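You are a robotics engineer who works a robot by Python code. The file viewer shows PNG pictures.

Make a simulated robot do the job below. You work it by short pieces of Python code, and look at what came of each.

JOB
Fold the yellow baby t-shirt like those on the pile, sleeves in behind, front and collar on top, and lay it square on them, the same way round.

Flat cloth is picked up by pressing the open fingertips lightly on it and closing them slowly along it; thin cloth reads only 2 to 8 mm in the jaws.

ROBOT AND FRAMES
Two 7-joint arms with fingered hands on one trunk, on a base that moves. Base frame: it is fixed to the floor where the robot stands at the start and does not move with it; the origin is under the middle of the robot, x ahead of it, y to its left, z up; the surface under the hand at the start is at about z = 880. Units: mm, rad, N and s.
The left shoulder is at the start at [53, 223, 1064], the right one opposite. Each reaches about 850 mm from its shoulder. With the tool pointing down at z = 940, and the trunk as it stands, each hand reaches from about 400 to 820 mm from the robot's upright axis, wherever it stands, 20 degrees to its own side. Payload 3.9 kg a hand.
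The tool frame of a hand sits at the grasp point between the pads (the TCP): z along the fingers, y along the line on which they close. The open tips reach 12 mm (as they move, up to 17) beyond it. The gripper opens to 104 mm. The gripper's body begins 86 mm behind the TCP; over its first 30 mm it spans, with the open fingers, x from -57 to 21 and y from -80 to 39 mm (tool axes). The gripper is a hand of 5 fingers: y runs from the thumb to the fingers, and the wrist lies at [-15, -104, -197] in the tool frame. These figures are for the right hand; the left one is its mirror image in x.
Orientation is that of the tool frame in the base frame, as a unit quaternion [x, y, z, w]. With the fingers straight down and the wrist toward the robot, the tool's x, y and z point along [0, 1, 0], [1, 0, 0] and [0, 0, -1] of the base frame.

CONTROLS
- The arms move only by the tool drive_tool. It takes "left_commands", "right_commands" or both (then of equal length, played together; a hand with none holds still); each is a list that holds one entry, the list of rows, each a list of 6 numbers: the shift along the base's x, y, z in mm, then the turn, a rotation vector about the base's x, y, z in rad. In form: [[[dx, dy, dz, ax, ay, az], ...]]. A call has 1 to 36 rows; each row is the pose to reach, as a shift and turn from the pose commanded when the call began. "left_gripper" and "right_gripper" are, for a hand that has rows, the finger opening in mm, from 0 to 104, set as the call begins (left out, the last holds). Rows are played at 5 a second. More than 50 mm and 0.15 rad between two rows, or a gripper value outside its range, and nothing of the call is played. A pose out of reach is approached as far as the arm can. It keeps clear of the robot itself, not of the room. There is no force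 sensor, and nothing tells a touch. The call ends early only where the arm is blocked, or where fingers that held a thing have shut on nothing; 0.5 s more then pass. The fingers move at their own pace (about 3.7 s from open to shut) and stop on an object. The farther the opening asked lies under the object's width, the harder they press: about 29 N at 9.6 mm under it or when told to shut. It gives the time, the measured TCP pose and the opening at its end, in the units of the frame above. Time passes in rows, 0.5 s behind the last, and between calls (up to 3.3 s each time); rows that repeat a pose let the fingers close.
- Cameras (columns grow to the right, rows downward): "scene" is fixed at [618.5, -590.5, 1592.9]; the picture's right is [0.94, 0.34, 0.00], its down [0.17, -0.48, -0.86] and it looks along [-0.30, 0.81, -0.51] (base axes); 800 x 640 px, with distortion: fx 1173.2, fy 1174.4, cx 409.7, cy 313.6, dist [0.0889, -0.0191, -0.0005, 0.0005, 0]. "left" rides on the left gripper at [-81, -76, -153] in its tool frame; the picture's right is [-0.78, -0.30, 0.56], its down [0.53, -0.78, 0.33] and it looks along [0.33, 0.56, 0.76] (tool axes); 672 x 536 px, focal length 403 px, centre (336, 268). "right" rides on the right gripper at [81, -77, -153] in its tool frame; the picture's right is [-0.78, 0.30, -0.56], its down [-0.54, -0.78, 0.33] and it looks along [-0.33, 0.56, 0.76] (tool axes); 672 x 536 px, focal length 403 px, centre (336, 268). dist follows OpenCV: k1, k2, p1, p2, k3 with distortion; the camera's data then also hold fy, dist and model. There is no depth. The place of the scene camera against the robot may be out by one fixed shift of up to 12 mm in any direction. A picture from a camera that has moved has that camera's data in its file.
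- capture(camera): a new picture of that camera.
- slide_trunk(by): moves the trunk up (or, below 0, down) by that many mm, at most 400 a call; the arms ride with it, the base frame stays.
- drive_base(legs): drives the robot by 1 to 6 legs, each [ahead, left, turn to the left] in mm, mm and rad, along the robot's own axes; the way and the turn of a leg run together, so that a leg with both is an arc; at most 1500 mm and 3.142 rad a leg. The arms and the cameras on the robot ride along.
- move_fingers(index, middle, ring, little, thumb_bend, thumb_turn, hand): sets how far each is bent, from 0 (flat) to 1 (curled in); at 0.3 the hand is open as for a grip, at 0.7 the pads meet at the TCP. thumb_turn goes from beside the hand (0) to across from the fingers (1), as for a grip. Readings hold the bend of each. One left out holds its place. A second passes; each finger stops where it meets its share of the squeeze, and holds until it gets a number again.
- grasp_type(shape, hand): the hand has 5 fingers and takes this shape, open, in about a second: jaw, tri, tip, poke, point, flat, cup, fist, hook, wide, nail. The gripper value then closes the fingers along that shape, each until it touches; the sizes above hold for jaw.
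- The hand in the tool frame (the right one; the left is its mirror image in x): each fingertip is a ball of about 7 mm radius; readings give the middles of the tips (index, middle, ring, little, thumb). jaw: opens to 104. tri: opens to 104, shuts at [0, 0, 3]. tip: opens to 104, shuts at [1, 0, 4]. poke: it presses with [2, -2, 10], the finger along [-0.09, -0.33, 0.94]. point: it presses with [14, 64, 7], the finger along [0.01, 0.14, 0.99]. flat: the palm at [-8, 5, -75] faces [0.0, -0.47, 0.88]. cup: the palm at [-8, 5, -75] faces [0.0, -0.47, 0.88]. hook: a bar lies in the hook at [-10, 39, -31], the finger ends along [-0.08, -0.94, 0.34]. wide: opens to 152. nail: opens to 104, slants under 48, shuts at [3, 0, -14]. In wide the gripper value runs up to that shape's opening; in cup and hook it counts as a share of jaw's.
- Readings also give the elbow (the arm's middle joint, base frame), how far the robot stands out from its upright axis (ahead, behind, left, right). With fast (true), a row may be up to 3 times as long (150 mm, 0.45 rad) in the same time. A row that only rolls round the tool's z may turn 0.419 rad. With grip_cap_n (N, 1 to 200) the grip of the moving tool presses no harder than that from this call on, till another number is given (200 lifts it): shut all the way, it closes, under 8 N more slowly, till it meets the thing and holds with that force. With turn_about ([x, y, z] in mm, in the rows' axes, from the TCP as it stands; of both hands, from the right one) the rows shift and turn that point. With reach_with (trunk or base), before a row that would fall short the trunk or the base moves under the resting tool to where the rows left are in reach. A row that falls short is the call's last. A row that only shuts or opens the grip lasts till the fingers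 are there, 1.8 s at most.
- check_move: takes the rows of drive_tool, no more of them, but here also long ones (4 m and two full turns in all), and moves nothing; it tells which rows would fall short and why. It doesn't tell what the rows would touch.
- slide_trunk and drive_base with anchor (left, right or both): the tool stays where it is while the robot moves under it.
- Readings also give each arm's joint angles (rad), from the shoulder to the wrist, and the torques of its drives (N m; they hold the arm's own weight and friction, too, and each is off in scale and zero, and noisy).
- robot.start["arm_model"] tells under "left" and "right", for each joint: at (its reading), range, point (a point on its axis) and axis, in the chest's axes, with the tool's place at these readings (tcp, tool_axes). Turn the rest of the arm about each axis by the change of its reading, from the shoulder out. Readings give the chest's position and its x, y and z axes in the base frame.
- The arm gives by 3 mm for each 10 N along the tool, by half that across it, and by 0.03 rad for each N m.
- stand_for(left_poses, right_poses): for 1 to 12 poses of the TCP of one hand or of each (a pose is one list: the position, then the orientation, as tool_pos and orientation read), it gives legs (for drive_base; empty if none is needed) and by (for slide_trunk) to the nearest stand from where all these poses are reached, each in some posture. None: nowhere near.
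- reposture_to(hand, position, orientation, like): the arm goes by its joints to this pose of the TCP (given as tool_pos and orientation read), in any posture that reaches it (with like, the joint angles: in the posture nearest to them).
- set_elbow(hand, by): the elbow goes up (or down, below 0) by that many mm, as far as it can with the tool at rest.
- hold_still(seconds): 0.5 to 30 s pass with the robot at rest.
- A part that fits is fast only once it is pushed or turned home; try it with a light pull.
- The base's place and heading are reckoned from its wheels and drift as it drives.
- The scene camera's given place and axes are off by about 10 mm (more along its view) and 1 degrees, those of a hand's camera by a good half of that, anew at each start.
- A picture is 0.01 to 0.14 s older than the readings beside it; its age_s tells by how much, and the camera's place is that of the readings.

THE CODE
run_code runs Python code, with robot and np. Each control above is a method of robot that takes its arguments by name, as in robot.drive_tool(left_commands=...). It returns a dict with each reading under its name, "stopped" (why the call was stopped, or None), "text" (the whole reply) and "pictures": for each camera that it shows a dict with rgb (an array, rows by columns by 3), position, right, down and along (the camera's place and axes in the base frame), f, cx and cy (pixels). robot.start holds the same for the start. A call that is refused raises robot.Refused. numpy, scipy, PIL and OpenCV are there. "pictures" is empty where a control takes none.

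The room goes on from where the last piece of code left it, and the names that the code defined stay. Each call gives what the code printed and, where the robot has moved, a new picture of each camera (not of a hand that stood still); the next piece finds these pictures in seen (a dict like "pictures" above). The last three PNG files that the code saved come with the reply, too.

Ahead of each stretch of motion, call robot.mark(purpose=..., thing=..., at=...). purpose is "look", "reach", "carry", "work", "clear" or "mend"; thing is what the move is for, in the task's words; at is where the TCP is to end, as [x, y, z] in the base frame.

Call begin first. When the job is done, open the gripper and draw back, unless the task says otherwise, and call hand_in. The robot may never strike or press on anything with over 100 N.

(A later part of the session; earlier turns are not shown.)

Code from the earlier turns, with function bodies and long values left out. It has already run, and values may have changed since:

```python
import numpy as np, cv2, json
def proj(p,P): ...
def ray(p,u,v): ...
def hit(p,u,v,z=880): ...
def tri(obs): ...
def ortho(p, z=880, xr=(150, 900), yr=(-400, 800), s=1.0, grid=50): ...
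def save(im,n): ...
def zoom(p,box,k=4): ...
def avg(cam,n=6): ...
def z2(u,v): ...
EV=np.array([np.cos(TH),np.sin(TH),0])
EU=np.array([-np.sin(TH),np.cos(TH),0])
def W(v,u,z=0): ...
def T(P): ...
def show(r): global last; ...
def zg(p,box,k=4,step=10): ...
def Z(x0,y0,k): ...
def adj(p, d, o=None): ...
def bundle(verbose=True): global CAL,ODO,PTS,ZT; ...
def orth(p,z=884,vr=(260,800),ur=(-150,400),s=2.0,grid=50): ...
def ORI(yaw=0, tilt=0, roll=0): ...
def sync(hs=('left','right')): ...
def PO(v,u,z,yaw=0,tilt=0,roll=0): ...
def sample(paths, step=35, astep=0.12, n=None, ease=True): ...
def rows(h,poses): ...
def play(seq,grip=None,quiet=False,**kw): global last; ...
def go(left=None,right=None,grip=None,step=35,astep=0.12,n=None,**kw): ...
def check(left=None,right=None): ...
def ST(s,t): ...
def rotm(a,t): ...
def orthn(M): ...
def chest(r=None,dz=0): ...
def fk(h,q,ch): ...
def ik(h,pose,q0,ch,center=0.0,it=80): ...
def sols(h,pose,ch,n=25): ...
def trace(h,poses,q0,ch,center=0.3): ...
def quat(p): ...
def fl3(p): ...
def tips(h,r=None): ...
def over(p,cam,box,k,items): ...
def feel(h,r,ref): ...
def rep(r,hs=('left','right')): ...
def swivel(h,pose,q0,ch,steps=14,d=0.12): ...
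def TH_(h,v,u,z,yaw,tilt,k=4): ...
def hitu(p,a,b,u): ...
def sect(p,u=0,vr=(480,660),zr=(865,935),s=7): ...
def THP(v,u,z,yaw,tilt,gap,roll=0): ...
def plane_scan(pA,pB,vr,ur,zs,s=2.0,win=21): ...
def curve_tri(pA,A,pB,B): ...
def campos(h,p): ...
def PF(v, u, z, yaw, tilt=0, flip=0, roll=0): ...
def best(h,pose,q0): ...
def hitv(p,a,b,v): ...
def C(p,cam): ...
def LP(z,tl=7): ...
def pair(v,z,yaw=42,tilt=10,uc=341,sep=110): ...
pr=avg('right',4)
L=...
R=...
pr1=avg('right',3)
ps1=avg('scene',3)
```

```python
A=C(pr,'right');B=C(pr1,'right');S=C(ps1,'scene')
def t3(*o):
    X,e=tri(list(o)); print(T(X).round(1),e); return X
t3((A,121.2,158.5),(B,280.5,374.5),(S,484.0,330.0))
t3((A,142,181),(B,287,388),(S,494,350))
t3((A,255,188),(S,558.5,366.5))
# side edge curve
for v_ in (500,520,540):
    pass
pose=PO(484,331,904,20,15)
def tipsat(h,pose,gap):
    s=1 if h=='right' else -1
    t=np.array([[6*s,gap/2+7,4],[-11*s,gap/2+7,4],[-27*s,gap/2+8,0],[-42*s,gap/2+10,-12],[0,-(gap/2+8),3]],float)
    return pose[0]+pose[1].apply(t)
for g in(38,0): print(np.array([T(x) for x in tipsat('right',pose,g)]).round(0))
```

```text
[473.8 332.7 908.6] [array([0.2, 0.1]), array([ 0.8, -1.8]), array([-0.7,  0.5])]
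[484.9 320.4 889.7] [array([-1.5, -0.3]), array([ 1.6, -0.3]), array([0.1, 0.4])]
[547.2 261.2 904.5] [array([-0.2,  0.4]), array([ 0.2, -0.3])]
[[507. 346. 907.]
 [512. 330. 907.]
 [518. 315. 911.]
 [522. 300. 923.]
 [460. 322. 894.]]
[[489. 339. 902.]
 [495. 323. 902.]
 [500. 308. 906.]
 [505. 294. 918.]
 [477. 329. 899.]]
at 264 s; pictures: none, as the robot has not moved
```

```python
P=PO(485,329,905.5,20,18)
r=go(right=[P],step=22,quiet=True)
pa=avg('right',1)
r=play({'right':[P]*7},{'right':0})
pb=avg('right',2); ps2=avg('scene',2)
print(r['right_fingertips'])
save(np.hstack([zoom(pa,(220,240,420,460),3),zoom(pb,(220,240,420,460),3)]),'a'); save(zoom(ps2,(420,220,680,440),4),'b')
```

```text
t 268.0 stopped None
left vuz [676.01 426.25 971.7 ] gap 0.0 q [0.683, 0.731, 0.001, -0.001] elbow [ 320.7   630.08 1190.  ] j [1.672, 0.194, -1.758, 0.808, 1.496, -0.876, 0.398]
right vuz [484.66 328.91 905.6 ] gap 0.0 q [0.405, 0.901, 0.143, 0.062] elbow [ 272.45  -21.24 1153.  ] j [1.56, 0.572, -1.89, 1.963, -2.78, 0.988, -1.593]
right err [-0.34 -0.09  0.1 ] 0.004 rows 7
[[8.7, 3.0, 4.7], [-12.2, 1.0, 4.9], [-26.7, 0.1, -0.5], [-42.3, 1.7, -11.9], [-0.3, -7.7, 3.9]]
at 268 s; pictures: scene, right, a.png, b.png
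```

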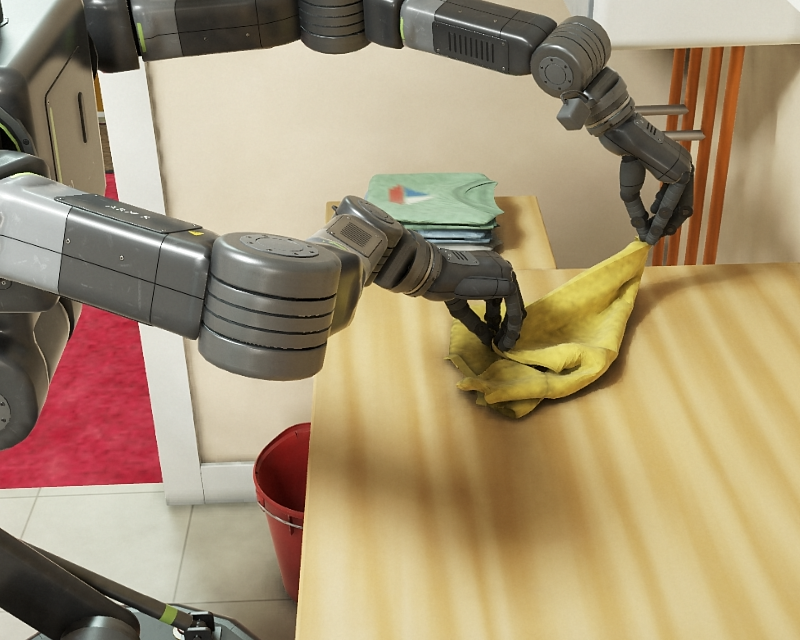

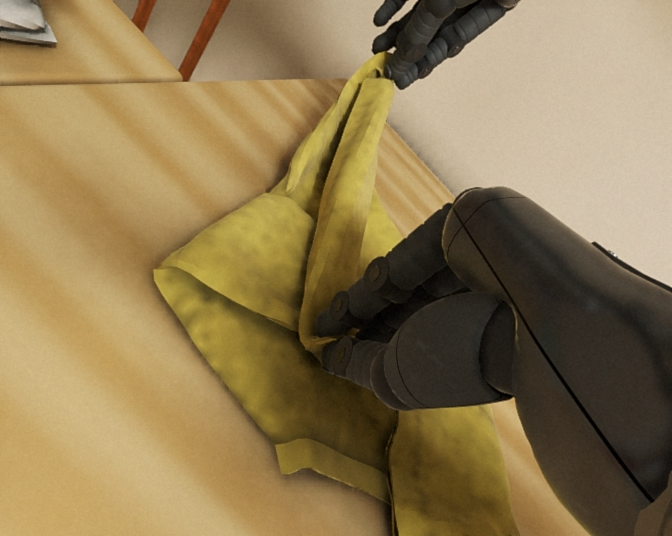

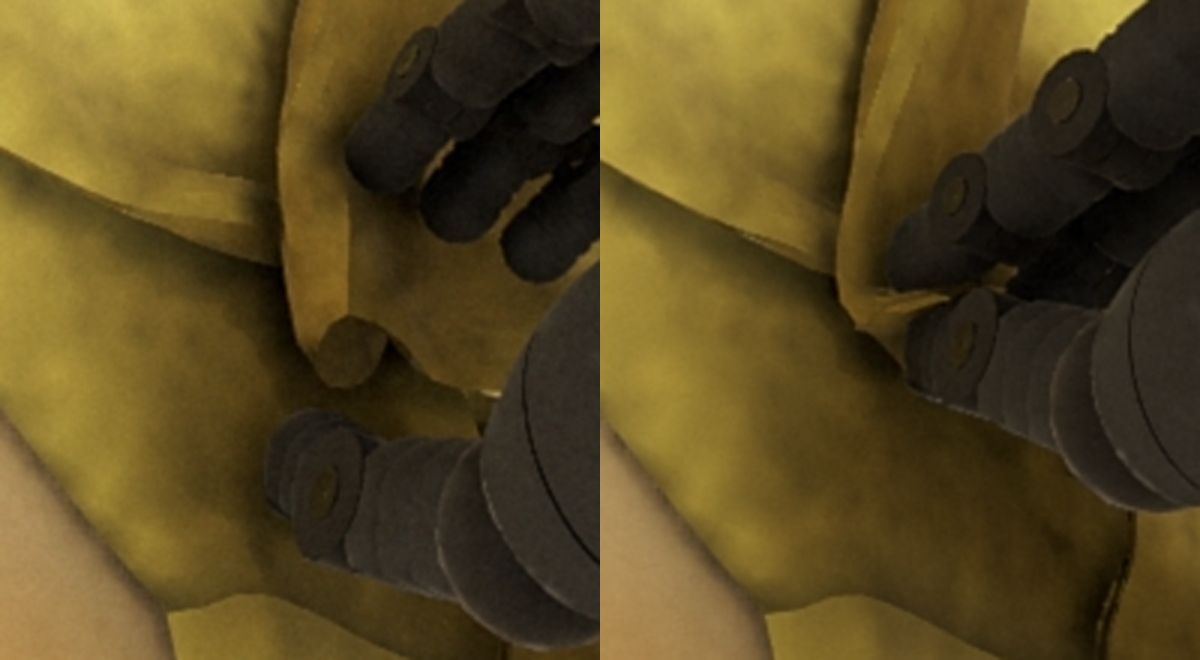

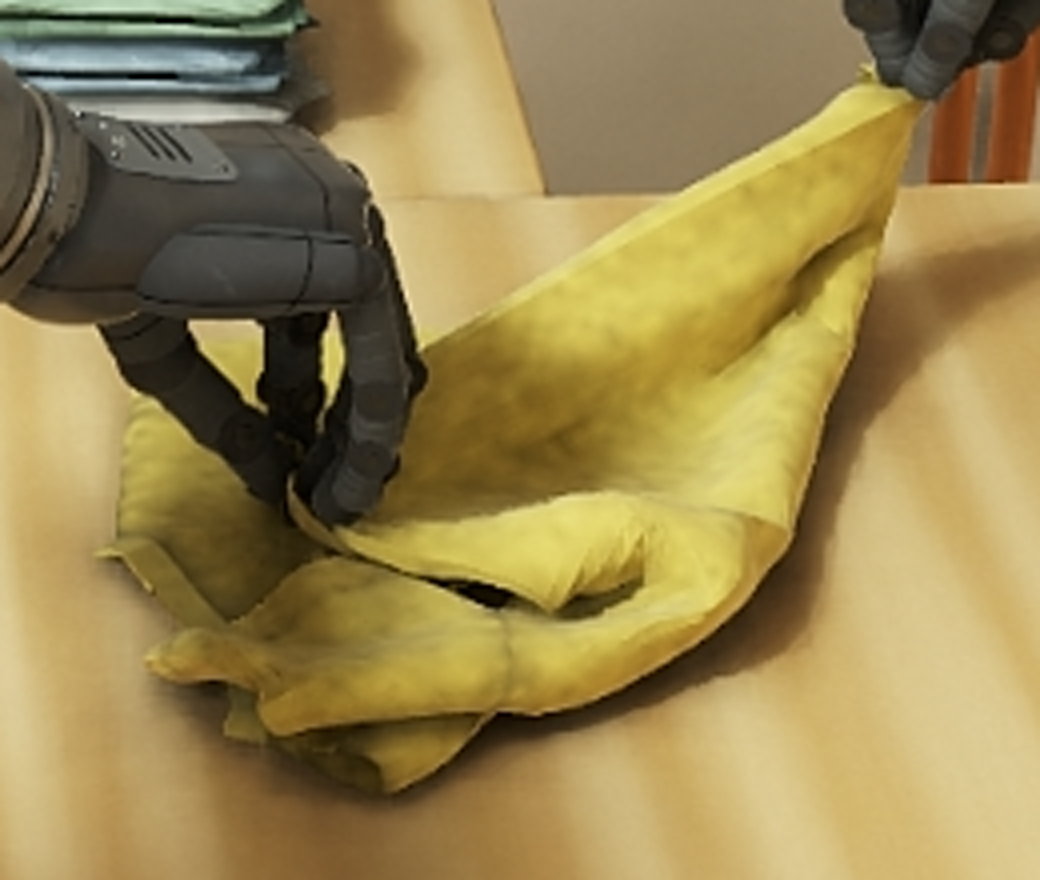

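```python
L=[PO(660,432,1010,-18,2),PO(590,445,1075,-16,5),PO(480,439,1175,-15,10),PO(420,439,1235,-15,12)]
R=[PO(495,300,965,20,15),PO(510,245,1060,16,12),PO(470,221,1175,15,12),PO(420,221,1235,15,12)]
sq=sample({'left':L,'right':R})
print([round(np.linalg.norm(a[0]-b[0])) for a,b in zip(sq['left'],sq['right'])])
check(left=sq['left'],right=sq['right'])
for v_,z_,t_ in [(330,1235,0),(330,1150,0),(330,1100,0),(300,1235,-5),(350,1000,0)]:
    print(v_,z_,t_); check(left=L+[PO(v_,439,z_,-15,t_)],right=R+[PO(v_,221,z_,15,t_)])
```

```text
[222, 217, 214, 211, 213, 217, 219, 218, 217, 218, 219, 219, 218]
every row is in reach
left fingertips at the last pose, as now bent (base frame): [[232.0, 559.0, 1232.0], [234.0, 575.0, 1232.0], [225.0, 591.0, 1235.0], [222.0, 606.0, 1247.0], [224.0, 564.0, 1232.0]]
right fingertips at the last pose, as now bent (base frame): [[306.0, 370.0, 1232.0], [317.0, 352.0, 1231.0], [325.0, 339.0, 1235.0], [333.0, 327.0, 1247.0], [304.0, 357.0, 1230.0]]
330 1235 0
every row is in reach
left fingertips at the last pose, as now bent (base frame): [[148.0, 525.0, 1231.0], [150.0, 542.0, 1231.0], [141.0, 558.0, 1235.0], [141.0, 573.0, 1247.0], [140.0, 530.0, 1233.0]]
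right fingertips at the last pose, as now bent (base frame): [[222.0, 336.0, 1231.0], [233.0, 318.0, 1230.0], [241.0, 306.0, 1235.0], [252.0, 295.0, 1247.0], [219.0, 323.0, 1231.0]]
330 1150 0
every row is in reach
left fingertips at the last pose, as now bent (base frame): [[148.0, 525.0, 1146.0], [150.0, 542.0, 1146.0], [141.0, 558.0, 1150.0], [141.0, 573.0, 1162.0], [140.0, 530.0, 1148.0]]
right fingertips at the last pose, as now bent (base frame): [[222.0, 336.0, 1146.0], [233.0, 318.0, 1145.0], [241.0, 306.0, 1150.0], [252.0, 295.0, 1162.0], [219.0, 323.0, 1146.0]]
330 1100 0
every row is in reach
left fingertips at the last pose, as now bent (base frame): [[148.0, 525.0, 1096.0], [150.0, 542.0, 1096.0], [141.0, 558.0, 1100.0], [141.0, 573.0, 1112.0], [140.0, 530.0, 1098.0]]
right fingertips at the last pose, as now bent (base frame): [[222.0, 336.0, 1096.0], [233.0, 318.0, 1095.0], [241.0, 306.0, 1100.0], [252.0, 295.0, 1112.0], [219.0, 323.0, 1096.0]]
300 1235 -5
every row is in reach
left fingertips at the last pose, as now bent (base frame): [[120.0, 514.0, 1231.0], [122.0, 530.0, 1230.0], [113.0, 547.0, 1235.0], [114.0, 562.0, 1247.0], [112.0, 519.0, 1233.0]]
right fingertips at the last pose, as now bent (base frame): [[194.0, 325.0, 1231.0], [205.0, 307.0, 1230.0], [213.0, 295.0, 1235.0], [225.0, 284.0, 1247.0], [191.0, 312.0, 1232.0]]
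350 1000 0
every row is in reach
left fingertips at the last pose, as now bent (base frame): [[167.0, 533.0, 996.0], [169.0, 549.0, 996.0], [160.0, 565.0, 1000.0], [160.0, 580.0, 1012.0], [159.0, 538.0, 998.0]]
right fingertips at the last pose, as now bent (base frame): [[241.0, 344.0, 996.0], [251.0, 326.0, 995.0], [260.0, 313.0, 1000.0], [270.0, 302.0, 1012.0], [238.0, 331.0, 996.0]]
at 268 s; pictures: scene
```

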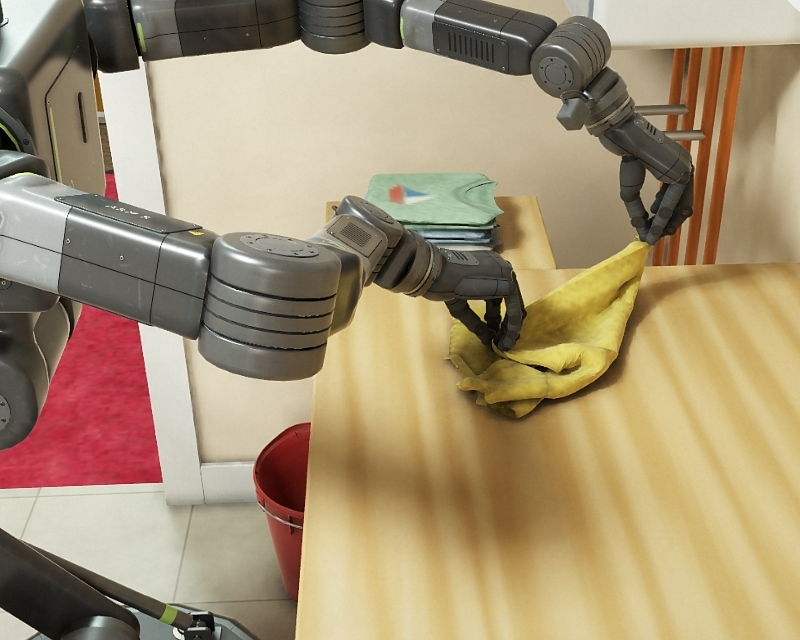

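```python
robot.mark(purpose='mend',thing='yellow t-shirt, held by both hem corners',at=fl3(W(510,245,1060)))
r=go(left=L[:2],right=R[:2],step=28)
print(r['right_fingertips'],r['left_fingertips'])
```

```text
t 270.1 stopped None
left vuz [ 590.06  445.28 1075.1 ] gap 0.0 q [0.67, 0.741, 0.032, 0.027] elbow [ 281.16  725.45 1261.  ] j [1.923, 0.496, -1.777, 1.45, 1.34, -0.998, 0.813]
right vuz [ 510.94  244.3  1060.3 ] gap 0.0 q [0.438, 0.893, 0.094, 0.044] elbow [ 222.77  -70.36 1259.  ] j [1.979, 0.757, -1.852, 1.927, -2.079, 0.948, -2.026]
left err [0.06 0.28 0.1 ] 0.005 rows 8
right err [ 0.94 -0.7   0.3 ] 0.004 rows 8
[[8.7, 3.0, 4.7], [-12.2, 1.0, 4.9], [-26.7, 0.1, -0.5], [-42.3, 1.7, -11.9], [-0.3, -7.7, 3.9]] [[-4.5, 3.7, 4.1], [10.8, 6.4, 3.8], [27.7, 0.5, 0.4], [43.1, 2.1, -11.5], [1.3, -4.0, 2.2]]
at 270 s; pictures: scene, right, left
```

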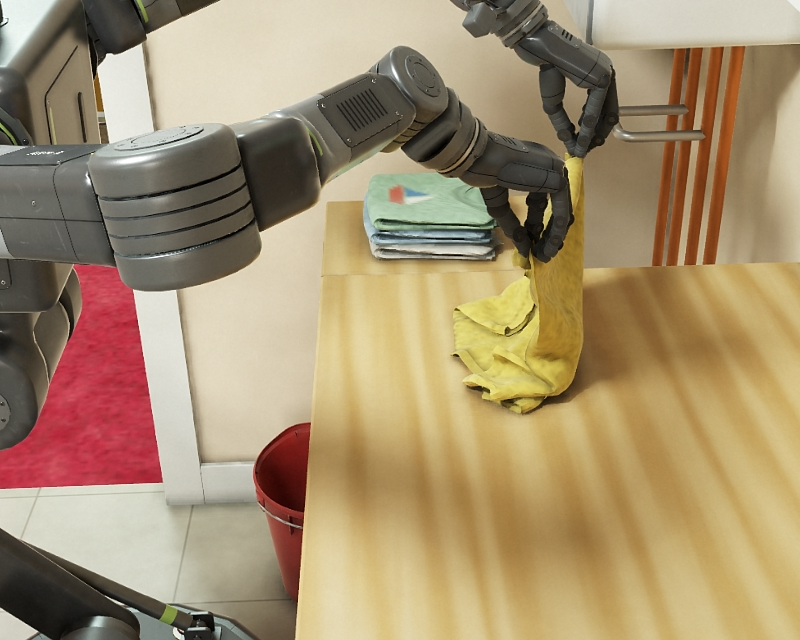

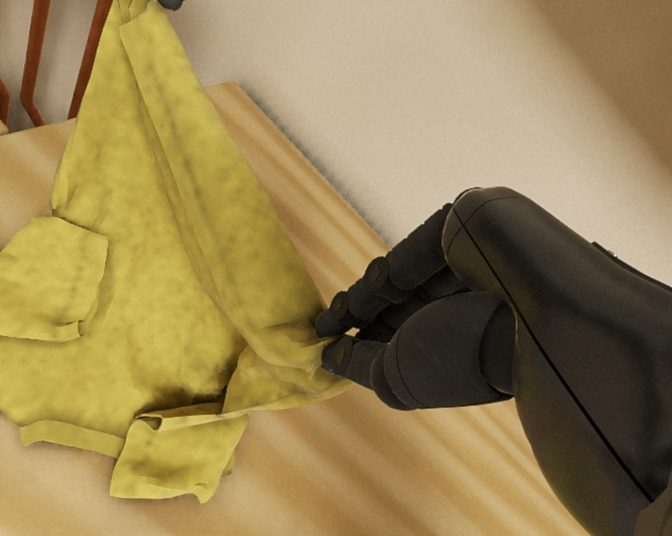

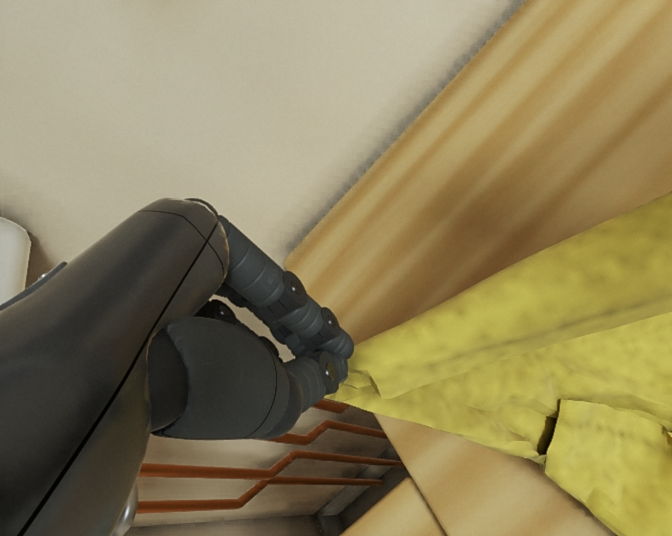

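```python
robot.mark(purpose='mend',thing='yellow t-shirt, hung by its hem',at=fl3(W(335,220,1255)))
L=[PO(480,440,1175,-15,6),PO(390,441,1245,-15,3),PO(335,441,1255,-15,0)]
R=[PO(460,221,1170,15,8),PO(390,219,1245,15,3),PO(335,219,1255,15,0)]
r=go(left=L,right=R,step=32)
print(r['right_fingertips'],r['left_fingertips'])
```

```text
t 273.4 stopped None
left vuz [ 334.6   440.82 1255.1 ] gap 0.0 q [0.663, 0.749, 0.002, 0.0] elbow [ 183.96  770.59 1373.  ] j [2.421, 0.651, -1.527, 1.972, 1.792, -1.513, 1.136]
right vuz [ 334.38  218.77 1255.3 ] gap 0.0 q [0.448, 0.894, 0.002, 0.0] elbow [ 138.32  -90.56 1349.  ] j [2.463, 0.85, -1.588, 2.012, -1.307, 1.492, -2.194]
left err [-0.4  -0.18  0.1 ] 0.006 rows 11
right err [-0.62 -0.23  0.3 ] 0.004 rows 11
[[8.7, 3.0, 4.7], [-12.2, 1.0, 4.9], [-26.7, 0.1, -0.5], [-42.3, 1.7, -11.9], [-0.3, -7.7, 3.9]] [[-4.5, 3.7, 4.1], [10.8, 6.4, 3.8], [27.7, 0.5, 0.4], [43.1, 2.1, -11.5], [1.3, -4.0, 2.2]]
at 274 s; pictures: scene, right, left
```

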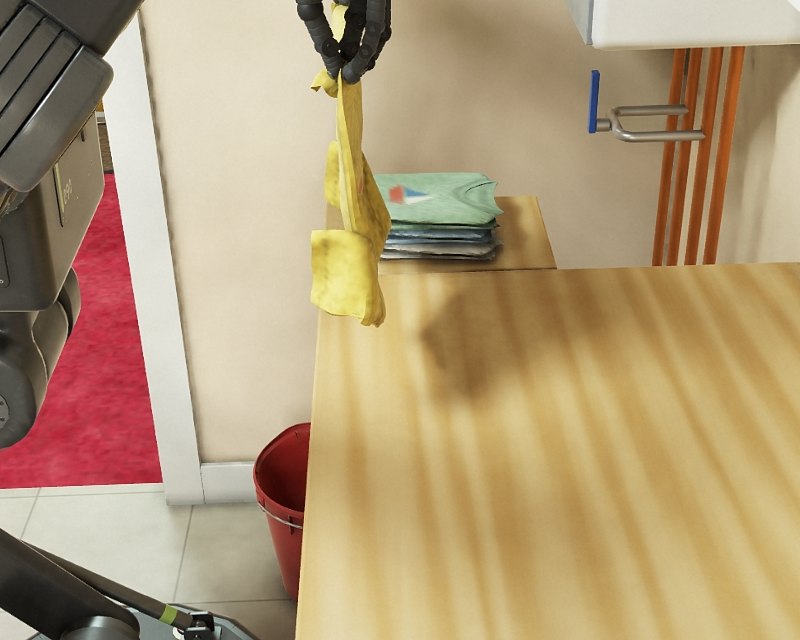

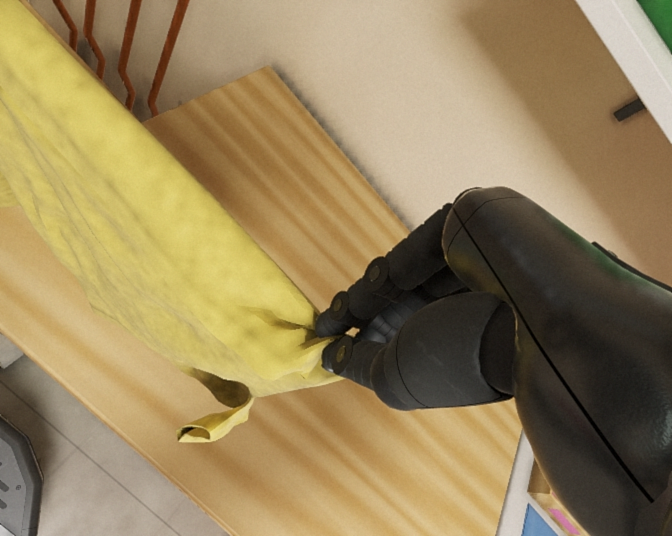

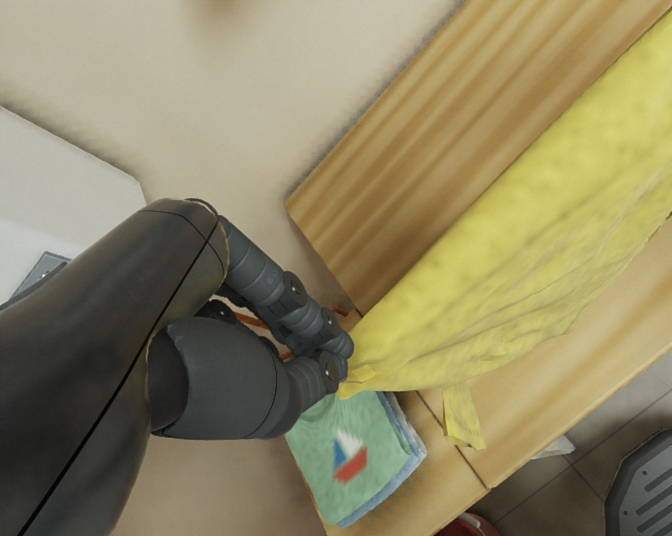

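```python
ps=avg('scene',3); pl=avg('left',2); pr=avg('right',2)
save(zoom(ps,(270,0,450,360),3),'a')
save(np.hstack([pl['rgb'],pr['rgb']]),'b')
S=C(ps,'scene')
for (a,b) in [(372,326),(311,231),(311,303),(383,318)]:
    print([T(hitu(S,a,b,u_)).round() for u_ in (170,200,230)])
```

```text
[array([ 389.,   28., 1018.]), array([ 400.,   56., 1000.]), array([411.,  84., 982.])]
[array([ 341.,   47., 1120.]), array([ 350.,   76., 1105.]), array([ 360.,  104., 1090.])]
[array([ 337.,   49., 1045.]), array([ 346.,   78., 1028.]), array([ 355.,  106., 1011.])]
[array([ 398.,   24., 1026.]), array([ 410.,   52., 1009.]), array([421.,  80., 991.])]
at 276 s; pictures: a.png, b.png
```

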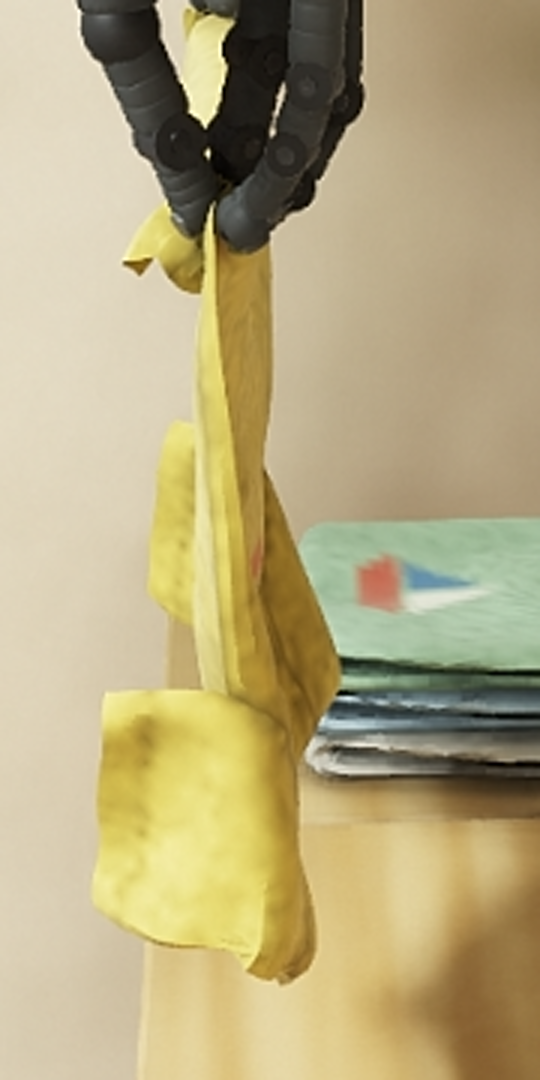

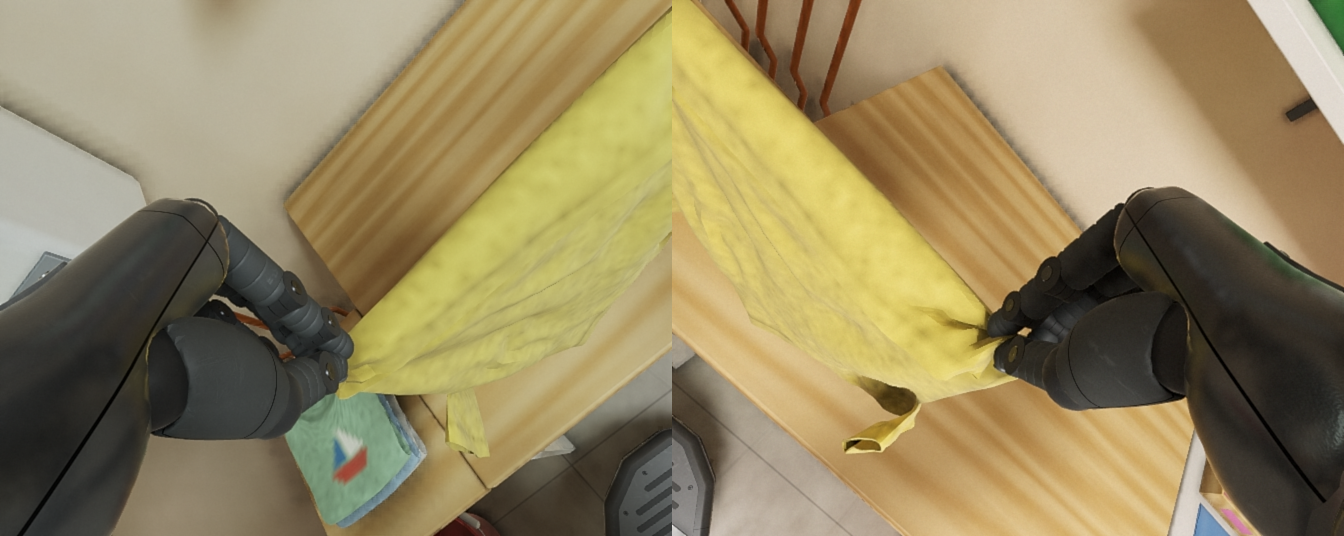

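```python
def onu(p,a,b,u):
    d=ray(p,a,b); t=(u-p['position']@EU)/(d@EU); return T(p['position']+t*d).round(1)
def onv(p,a,b,v):
    d=ray(p,a,b); t=(v-p['position']@EV)/(d@EV); return T(p['position']+t*d).round(1)
def onz(p,a,b,z): return T(hit(p,a,b,z)).round(1)
for (a,b) in [(364,327),(304,231),(301,300),(375,316),(311,88)]:
    print([onu(S,a,b,u_) for u_ in (200,230,260)])
for (a,b) in [(328,141),(319,197),(383,225)]:
    print([onu(S,a,b,u_) for u_ in (400,430,460)])
Rr=C(pr,'right');Ll=C(pl,'left')
t3((Rr,178,432),(S,304.5,231))
t3((Ll,446,444),(S,327,141.5))
```

```text
[array([342.7, 200. , 999.1]), array([342.3, 230. , 980.9]), array([342. , 260. , 962.8])]
[array([ 290.9,  200. , 1105.3]), array([ 289. ,  230. , 1090.3]), array([ 287.1,  260. , 1075.4])]
[array([ 283.5,  200. , 1031.9]), array([ 281.3,  230. , 1014.7]), array([279.2, 260. , 997.5])]
[array([ 353.8,  200. , 1011.1]), array([353.8, 230. , 993.3]), array([353.8, 260. , 975.5])]
[array([ 305.6,  200. , 1242.3]), array([ 304.1,  230. , 1231.6]), array([ 302.7,  260. , 1220.9])]
[array([ 310.4,  400. , 1111.8]), array([ 309.3,  430. , 1099.6]), array([ 308.2,  460. , 1087.4])]
[array([ 297.1,  400. , 1046.7]), array([ 295.7,  430. , 1032.9]), array([ 294.2,  460. , 1019. ])]
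[array([ 366.4,  400. , 1010.1]), array([366.7, 430. , 995.3]), array([367. , 460. , 980.5])]
[ 288.6  221.2 1094.4] [array([ 1.4, -1.9]), array([-1.5,  0.3])]
[ 308.4  471.3 1082.7] [array([2. , 1.9]), array([ 1.6, -0.5])]
at 276 s; pictures: none, as the robot has not moved
```

```python
def two(v,z,tilt,yaw=15,ul=406,ur=184): return PO(v,ul,z,-yaw,tilt),PO(v,ur,z,yaw,tilt)
wp=[two(308,1210,-4,ul=416,ur=194),two(338,1166,0,ul=408,ur=186),two(420,1099,3),two(530,1001,6),two(615,928,10),two(648,905,12)]
L=[w[0] for w in wp];R=[w[1] for w in wp]
sq=sample({'left':L,'right':R},step=27)
print(len(sq['left']))
a={h+'_commands':[rows(h,sq[h])] for h in sq}
tx=robot.check_move(**a)['text']; print(tx[:300])
if tx.startswith('every row is in reach'):
    robot.mark(purpose='mend',thing='yellow t-shirt, laid flat face down',at=fl3(W(648,184,905)))
    r=play(sq)
    ps=avg('scene',2); save(orth(C(ps,'scene'),886,(260,800),(40,600),1.8),'a')
```

```text
21
every row is in reach
left fingertips at the last pose, as now bent (base frame): [[457.0, 612.0, 902.0], [459.0, 629.0, 902.0], [449.0, 645.0, 905.0], [447.0, 659.0, 917.0], [449.0, 617.0, 902.0]]
right fingertips at the last pose, as now bent (base frame): [[532.0, 420.0, 902.0], [543.0, 402.0, 90
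t 281.0 stopped None
left vuz [647.95 405.24 905.  ] gap 0.0 q [0.662, 0.742, 0.078, 0.068] elbow [ 314.13  664.97 1174.  ] j [1.634, 0.3, -1.957, 1.201, 0.918, -0.644, 1.138]
right vuz [648.46 183.65 905.3 ] gap 0.0 q [0.445, 0.89, 0.093, 0.048] elbow [ 269.68  -25.52 1168.  ] j [1.613, 0.586, -1.908, 1.265, -2.079, 0.515, -2.335]
left err [-0.05 -0.76  0.  ] 0.004 rows 21
right err [ 0.46 -0.35  0.3 ] 0.004 rows 21
at 281 s; pictures: scene, right, left, a.png
```

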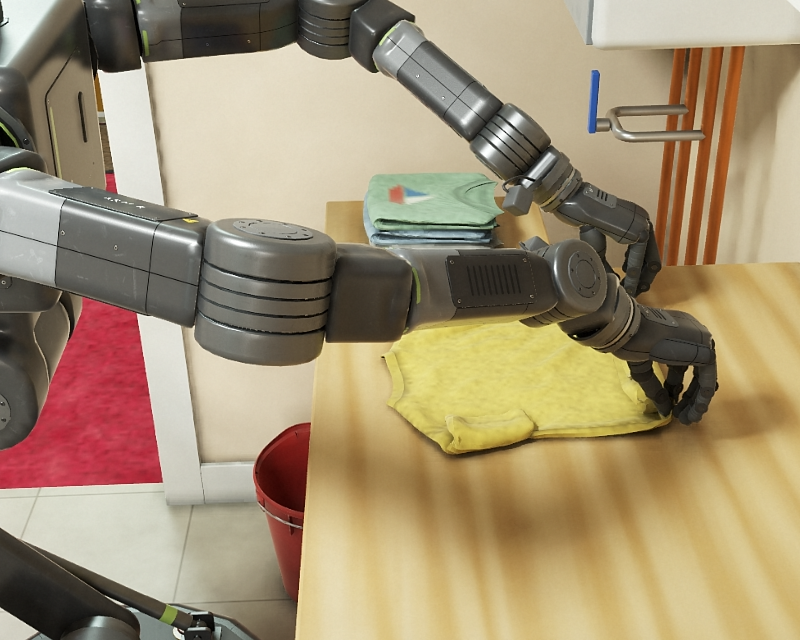

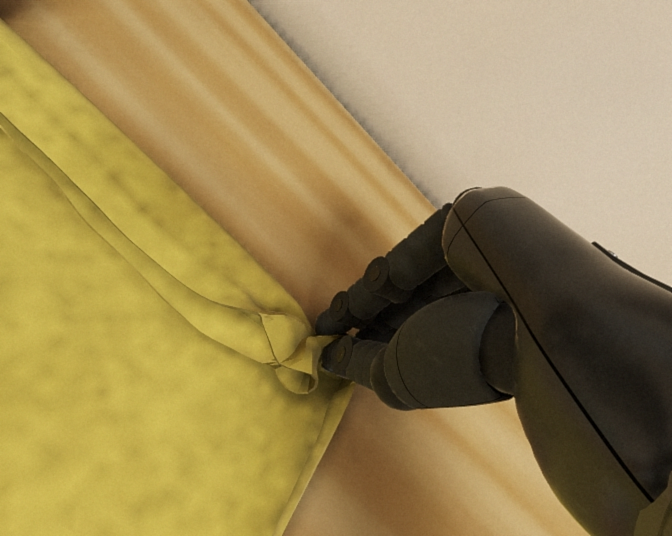

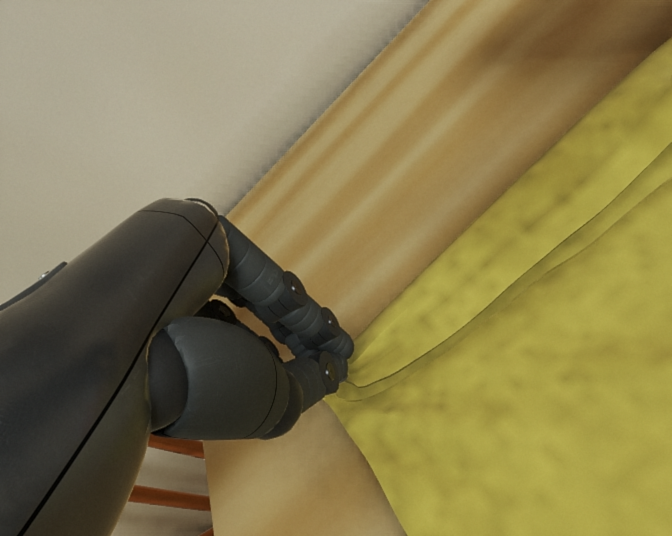

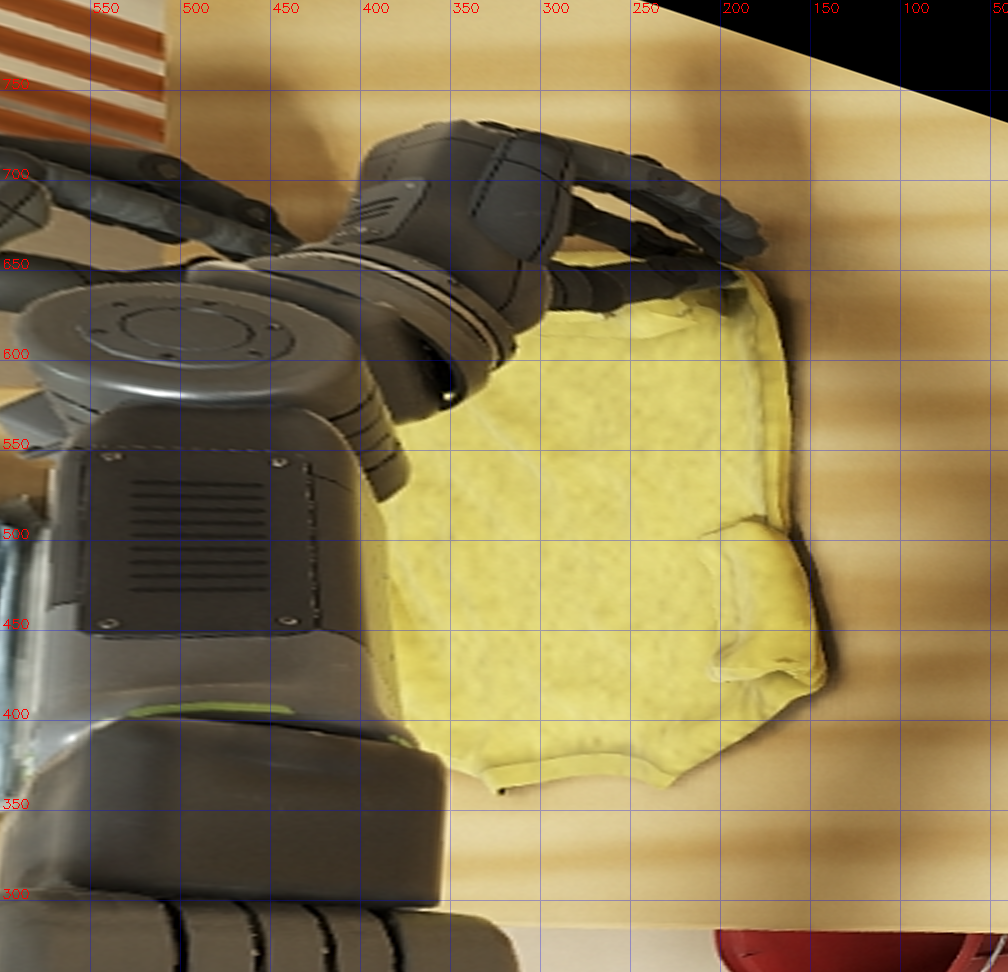

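```python
robot.mark(purpose='clear',thing="yellow t-shirt's hem",at=fl3(W(625,215,965)))
a=two(650,899,12)
r=play({'left':[a[0]]*5,'right':[a[1]]*5},{'left':30,'right':30},quiet=True)
L=[two(648,925,12)[0],THP(585,385,960,-22,15,66)];R=[two(648,925,12)[1],THP(585,205,960,22,15,66)]
r=go(left=L[:1],right=R[:1],n=2,quiet=True)
r=go(left=L[1:],right=R[1:],grip={'left':66,'right':66},step=20)
ps=avg('scene',2);pl=avg('left',2);pr=avg('right',2)
save(orth(C(ps,'scene'),886,(260,800),(40,600),1.8),'a')
save(np.hstack([orth(C(pl,'left'),886,(500,760),(120,480),2.2),orth(C(pr,'right'),886,(500,760),(120,480),2.2)]),'b')
```

```text
t 285.1 stopped None
left vuz [622.02 370.36 973.  ] gap 66.2 q [0.704, 0.699, 0.091, 0.091] elbow [ 309.1   676.66 1211.  ] j [1.749, 0.339, -1.918, 1.372, 0.948, -0.674, 1.103]
right vuz [620.71 220.2  973.9 ] gap 65.9 q [0.388, 0.912, 0.119, 0.051] elbow [ 258.    -41.32 1203.  ] j [1.74, 0.648, -1.895, 1.464, -2.04, 0.552, -2.368]
left err [ 1.02 -0.1  -0.51] 0.004 rows 5
right err [-0.29  0.66  0.39] 0.004 rows 5
at 285 s; pictures: scene, right, left, a.png, b.png
```

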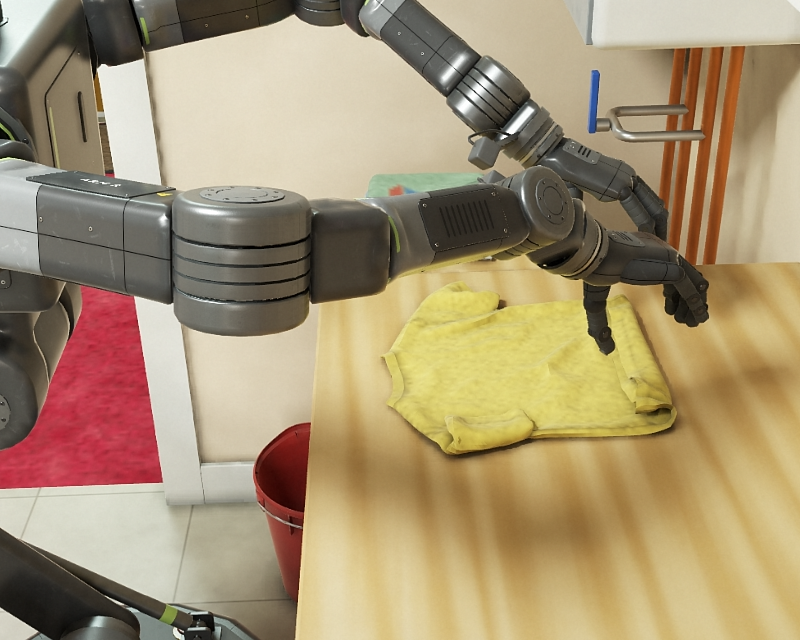

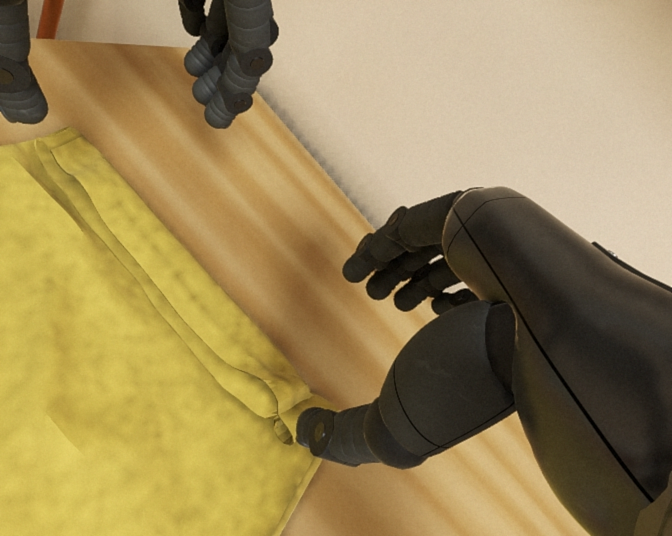

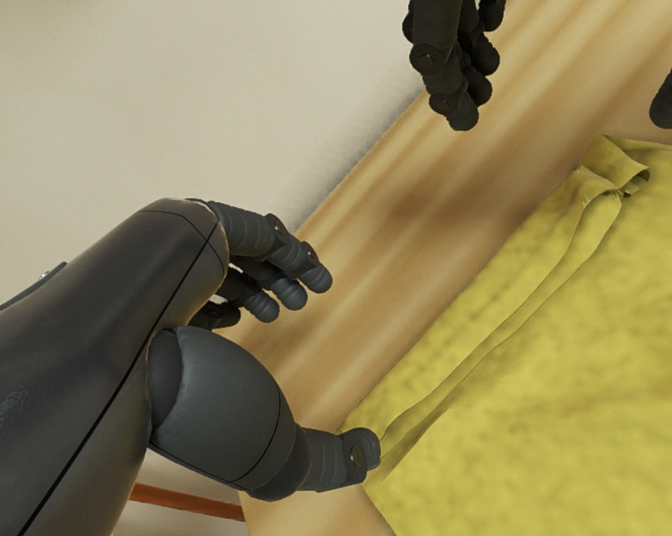

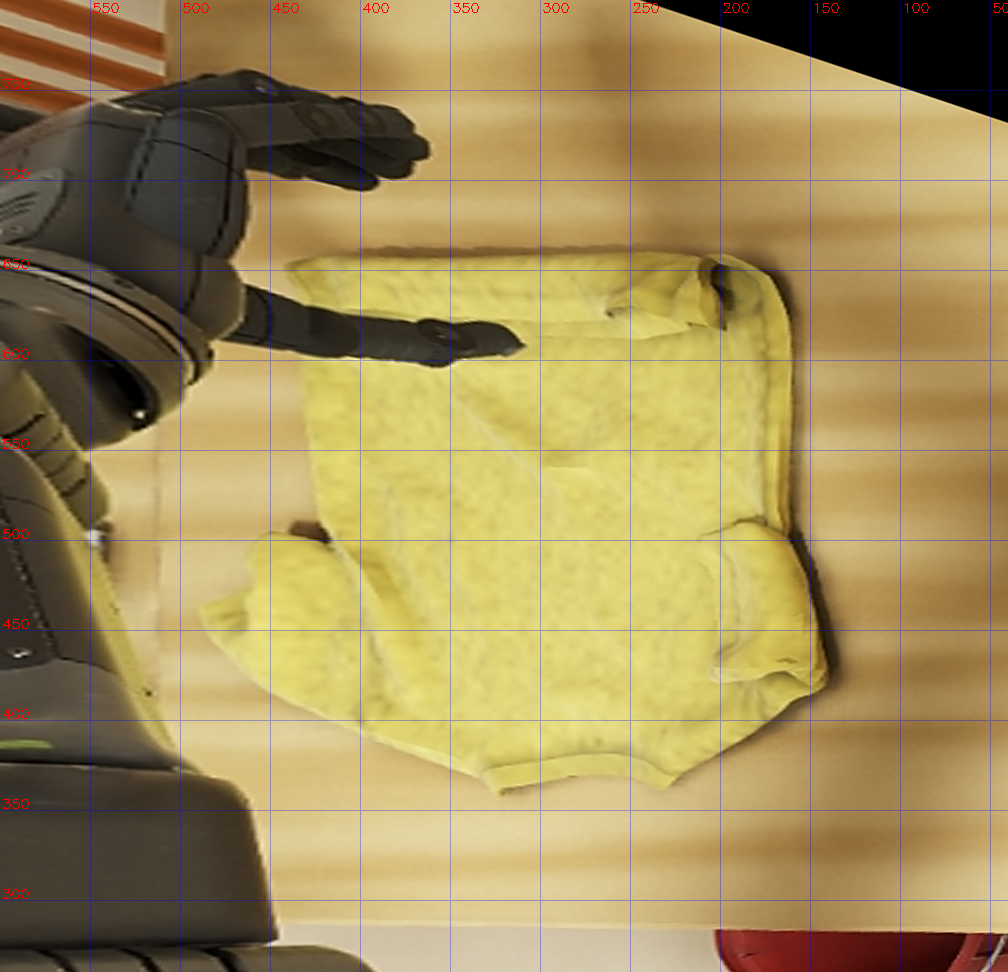

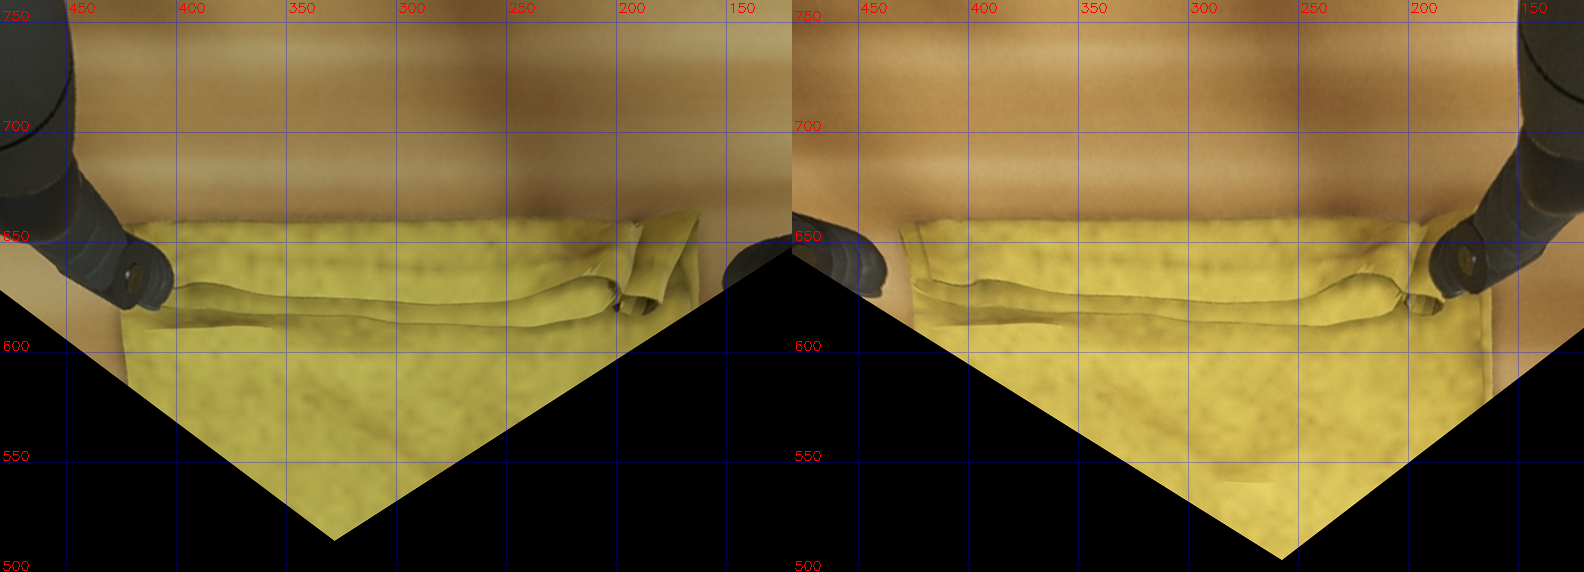

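```python
save(zoom(ps,(580,280,700,445),6),'a')
save(np.hstack([zoom(pr,(0,110,170,290),4),zoom(pl,(500,110,670,290),4)]),'b')
A=C(pl,'left');B=C(pr,'right')
zz,sc=plane_scan(A,B,(560,680),(160,430),np.arange(878,910,0.5),s=2.0,win=21)
for v_ in (590,605,615,622,630,640,650):
    print(v_,[ (zz[int((680-v_)*2),int((430-u_)*2)] if sc[int((680-v_)*2),int((430-u_)*2)]>0.5 else None) for u_ in (400,380,350,320,290,260,235,215,195)])
```

```text
590 [None, None, np.float64(883.0), np.float64(885.5), np.float64(886.0), np.float64(885.0), None, None, None]
605 [np.float64(895.5), np.float64(907.0), np.float64(905.5), np.float64(884.5), np.float64(909.5), np.float64(883.0), np.float64(890.0), np.float64(885.5), None]
615 [np.float64(887.0), np.float64(893.0), np.float64(879.5), np.float64(908.5), np.float64(903.0), np.float64(897.5), np.float64(890.0), np.float64(889.0), np.float64(891.5)]
622 [np.float64(882.0), np.float64(887.5), np.float64(896.0), np.float64(900.5), np.float64(896.0), np.float64(894.5), np.float64(905.5), np.float64(887.5), np.float64(891.0)]
630 [np.float64(878.0), np.float64(880.5), np.float64(892.0), np.float64(894.0), np.float64(892.0), np.float64(894.5), np.float64(902.0), np.float64(905.5), None]
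640 [None, np.float64(897.5), np.float64(894.5), np.float64(894.5), np.float64(893.0), np.float64(896.5), np.float64(897.5), np.float64(902.5), None]
650 [np.float64(904.0), np.float64(903.0), np.float64(904.0), np.float64(902.0), np.float64(894.5), np.float64(895.5), np.float64(895.5), np.float64(896.0), np.float64(895.0)]
at 285 s; pictures: a.png, b.png
```

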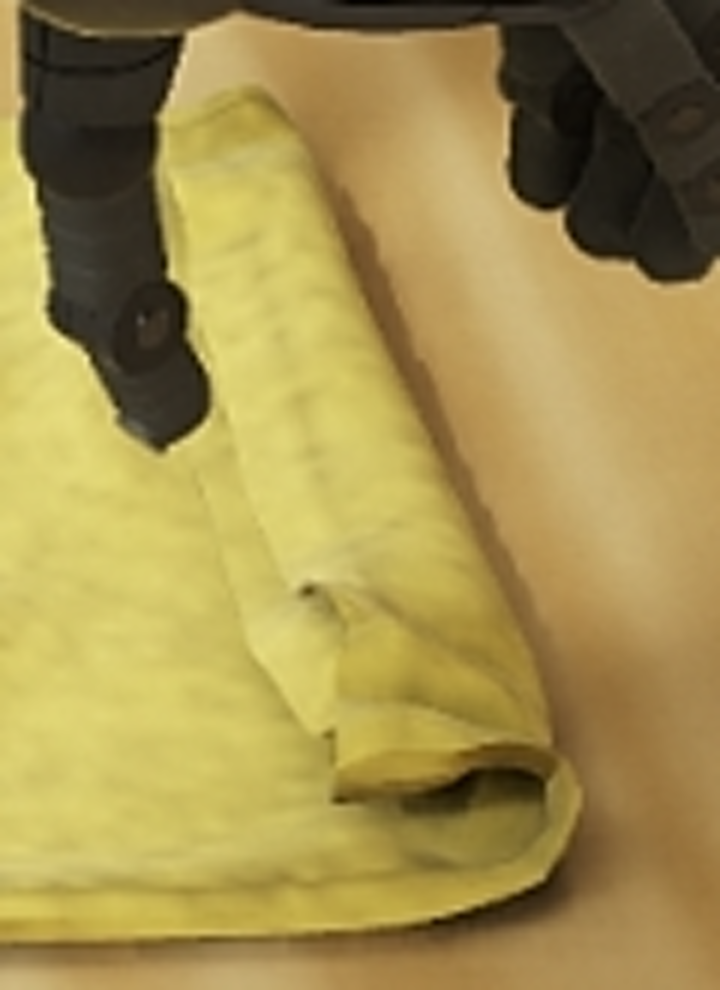

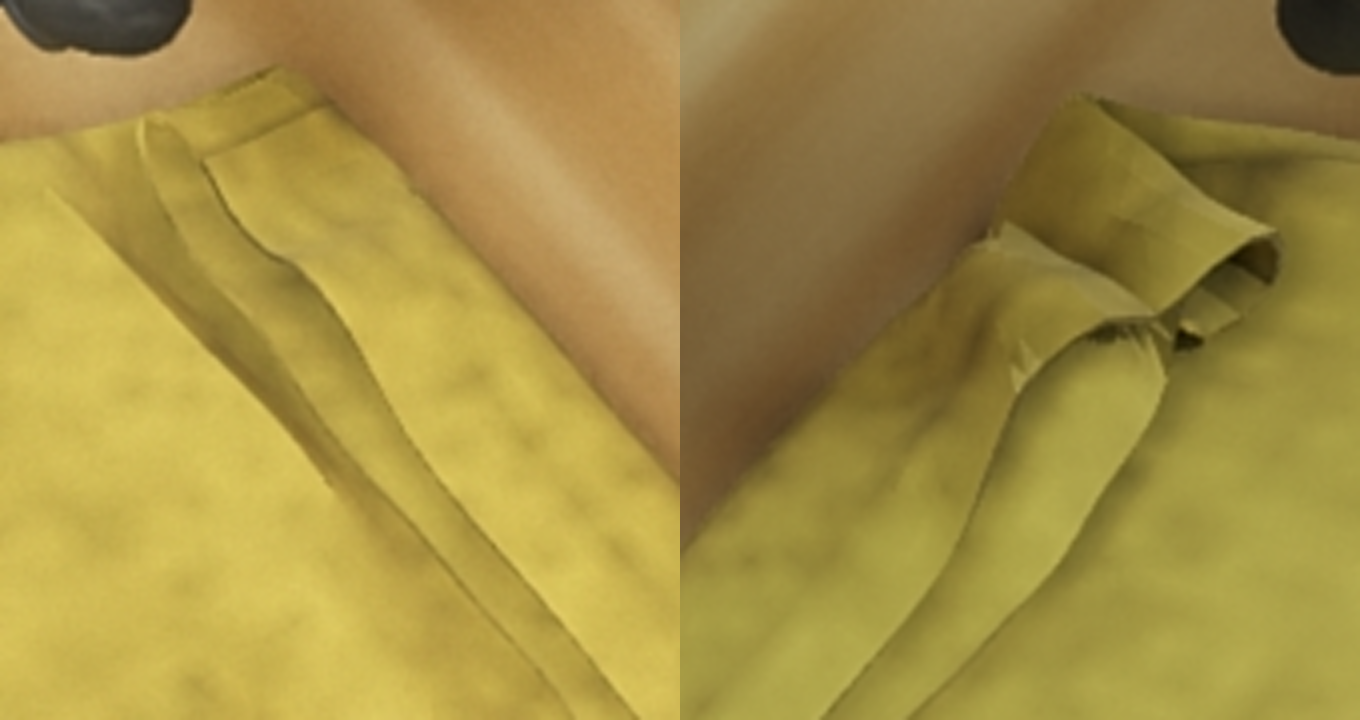

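```python
def chk(sq):
    a={h+'_commands':[rows(h,sq[h])] for h in sq}
    tx=robot.check_move(**a)['text']; ok=tx.startswith('every row is in reach')
    if not ok: print(tx[:600])
    return ok
prof=[(592,905,15),(600,892.5,15),(625,892.5,15),(648,895,16),(668,900,18),(692,903,20),(708,912,22)]
L=[THP(v,382,z,-22,t,66) for v,z,t in prof]; R=[THP(v,213,z,22,t,66) for v,z,t in prof]
sq1=sample({'left':L[:2],'right':R[:2]},step=24)
print(chk({'left':L,'right':R}),[T(p[0]).round() for p in (L[-1],R[-1])])
```

```text
right hand would fall short: row 7 (row 7: joint 7 at its end (1 is at the shoulder); short by 16.0 mm and 0.035 rad; another posture of the arm reaches the last pose; with reach_with the robot looks for a place from which the rows are in reach)
left fingertips at the last pose, as now bent (base frame): [[592.0, 610.0, 941.0], [592.0, 627.0, 941.0], [591.0, 643.0, 945.0], [589.0, 658.0, 957.0], [517.0, 617.0, 912.0]]
right fingertips at the last pose, as now bent (base frame): [[630.0, 516.0, 942.0], [641.0, 504.0, 942.0], [653.0, 491.0, 945.0], [660.0, 478.0, 957.0], [579.0, 460.0, 912.0]]
False [array([742., 368., 930.]), array([742., 227., 930.])]
at 285 s; pictures: scene
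```

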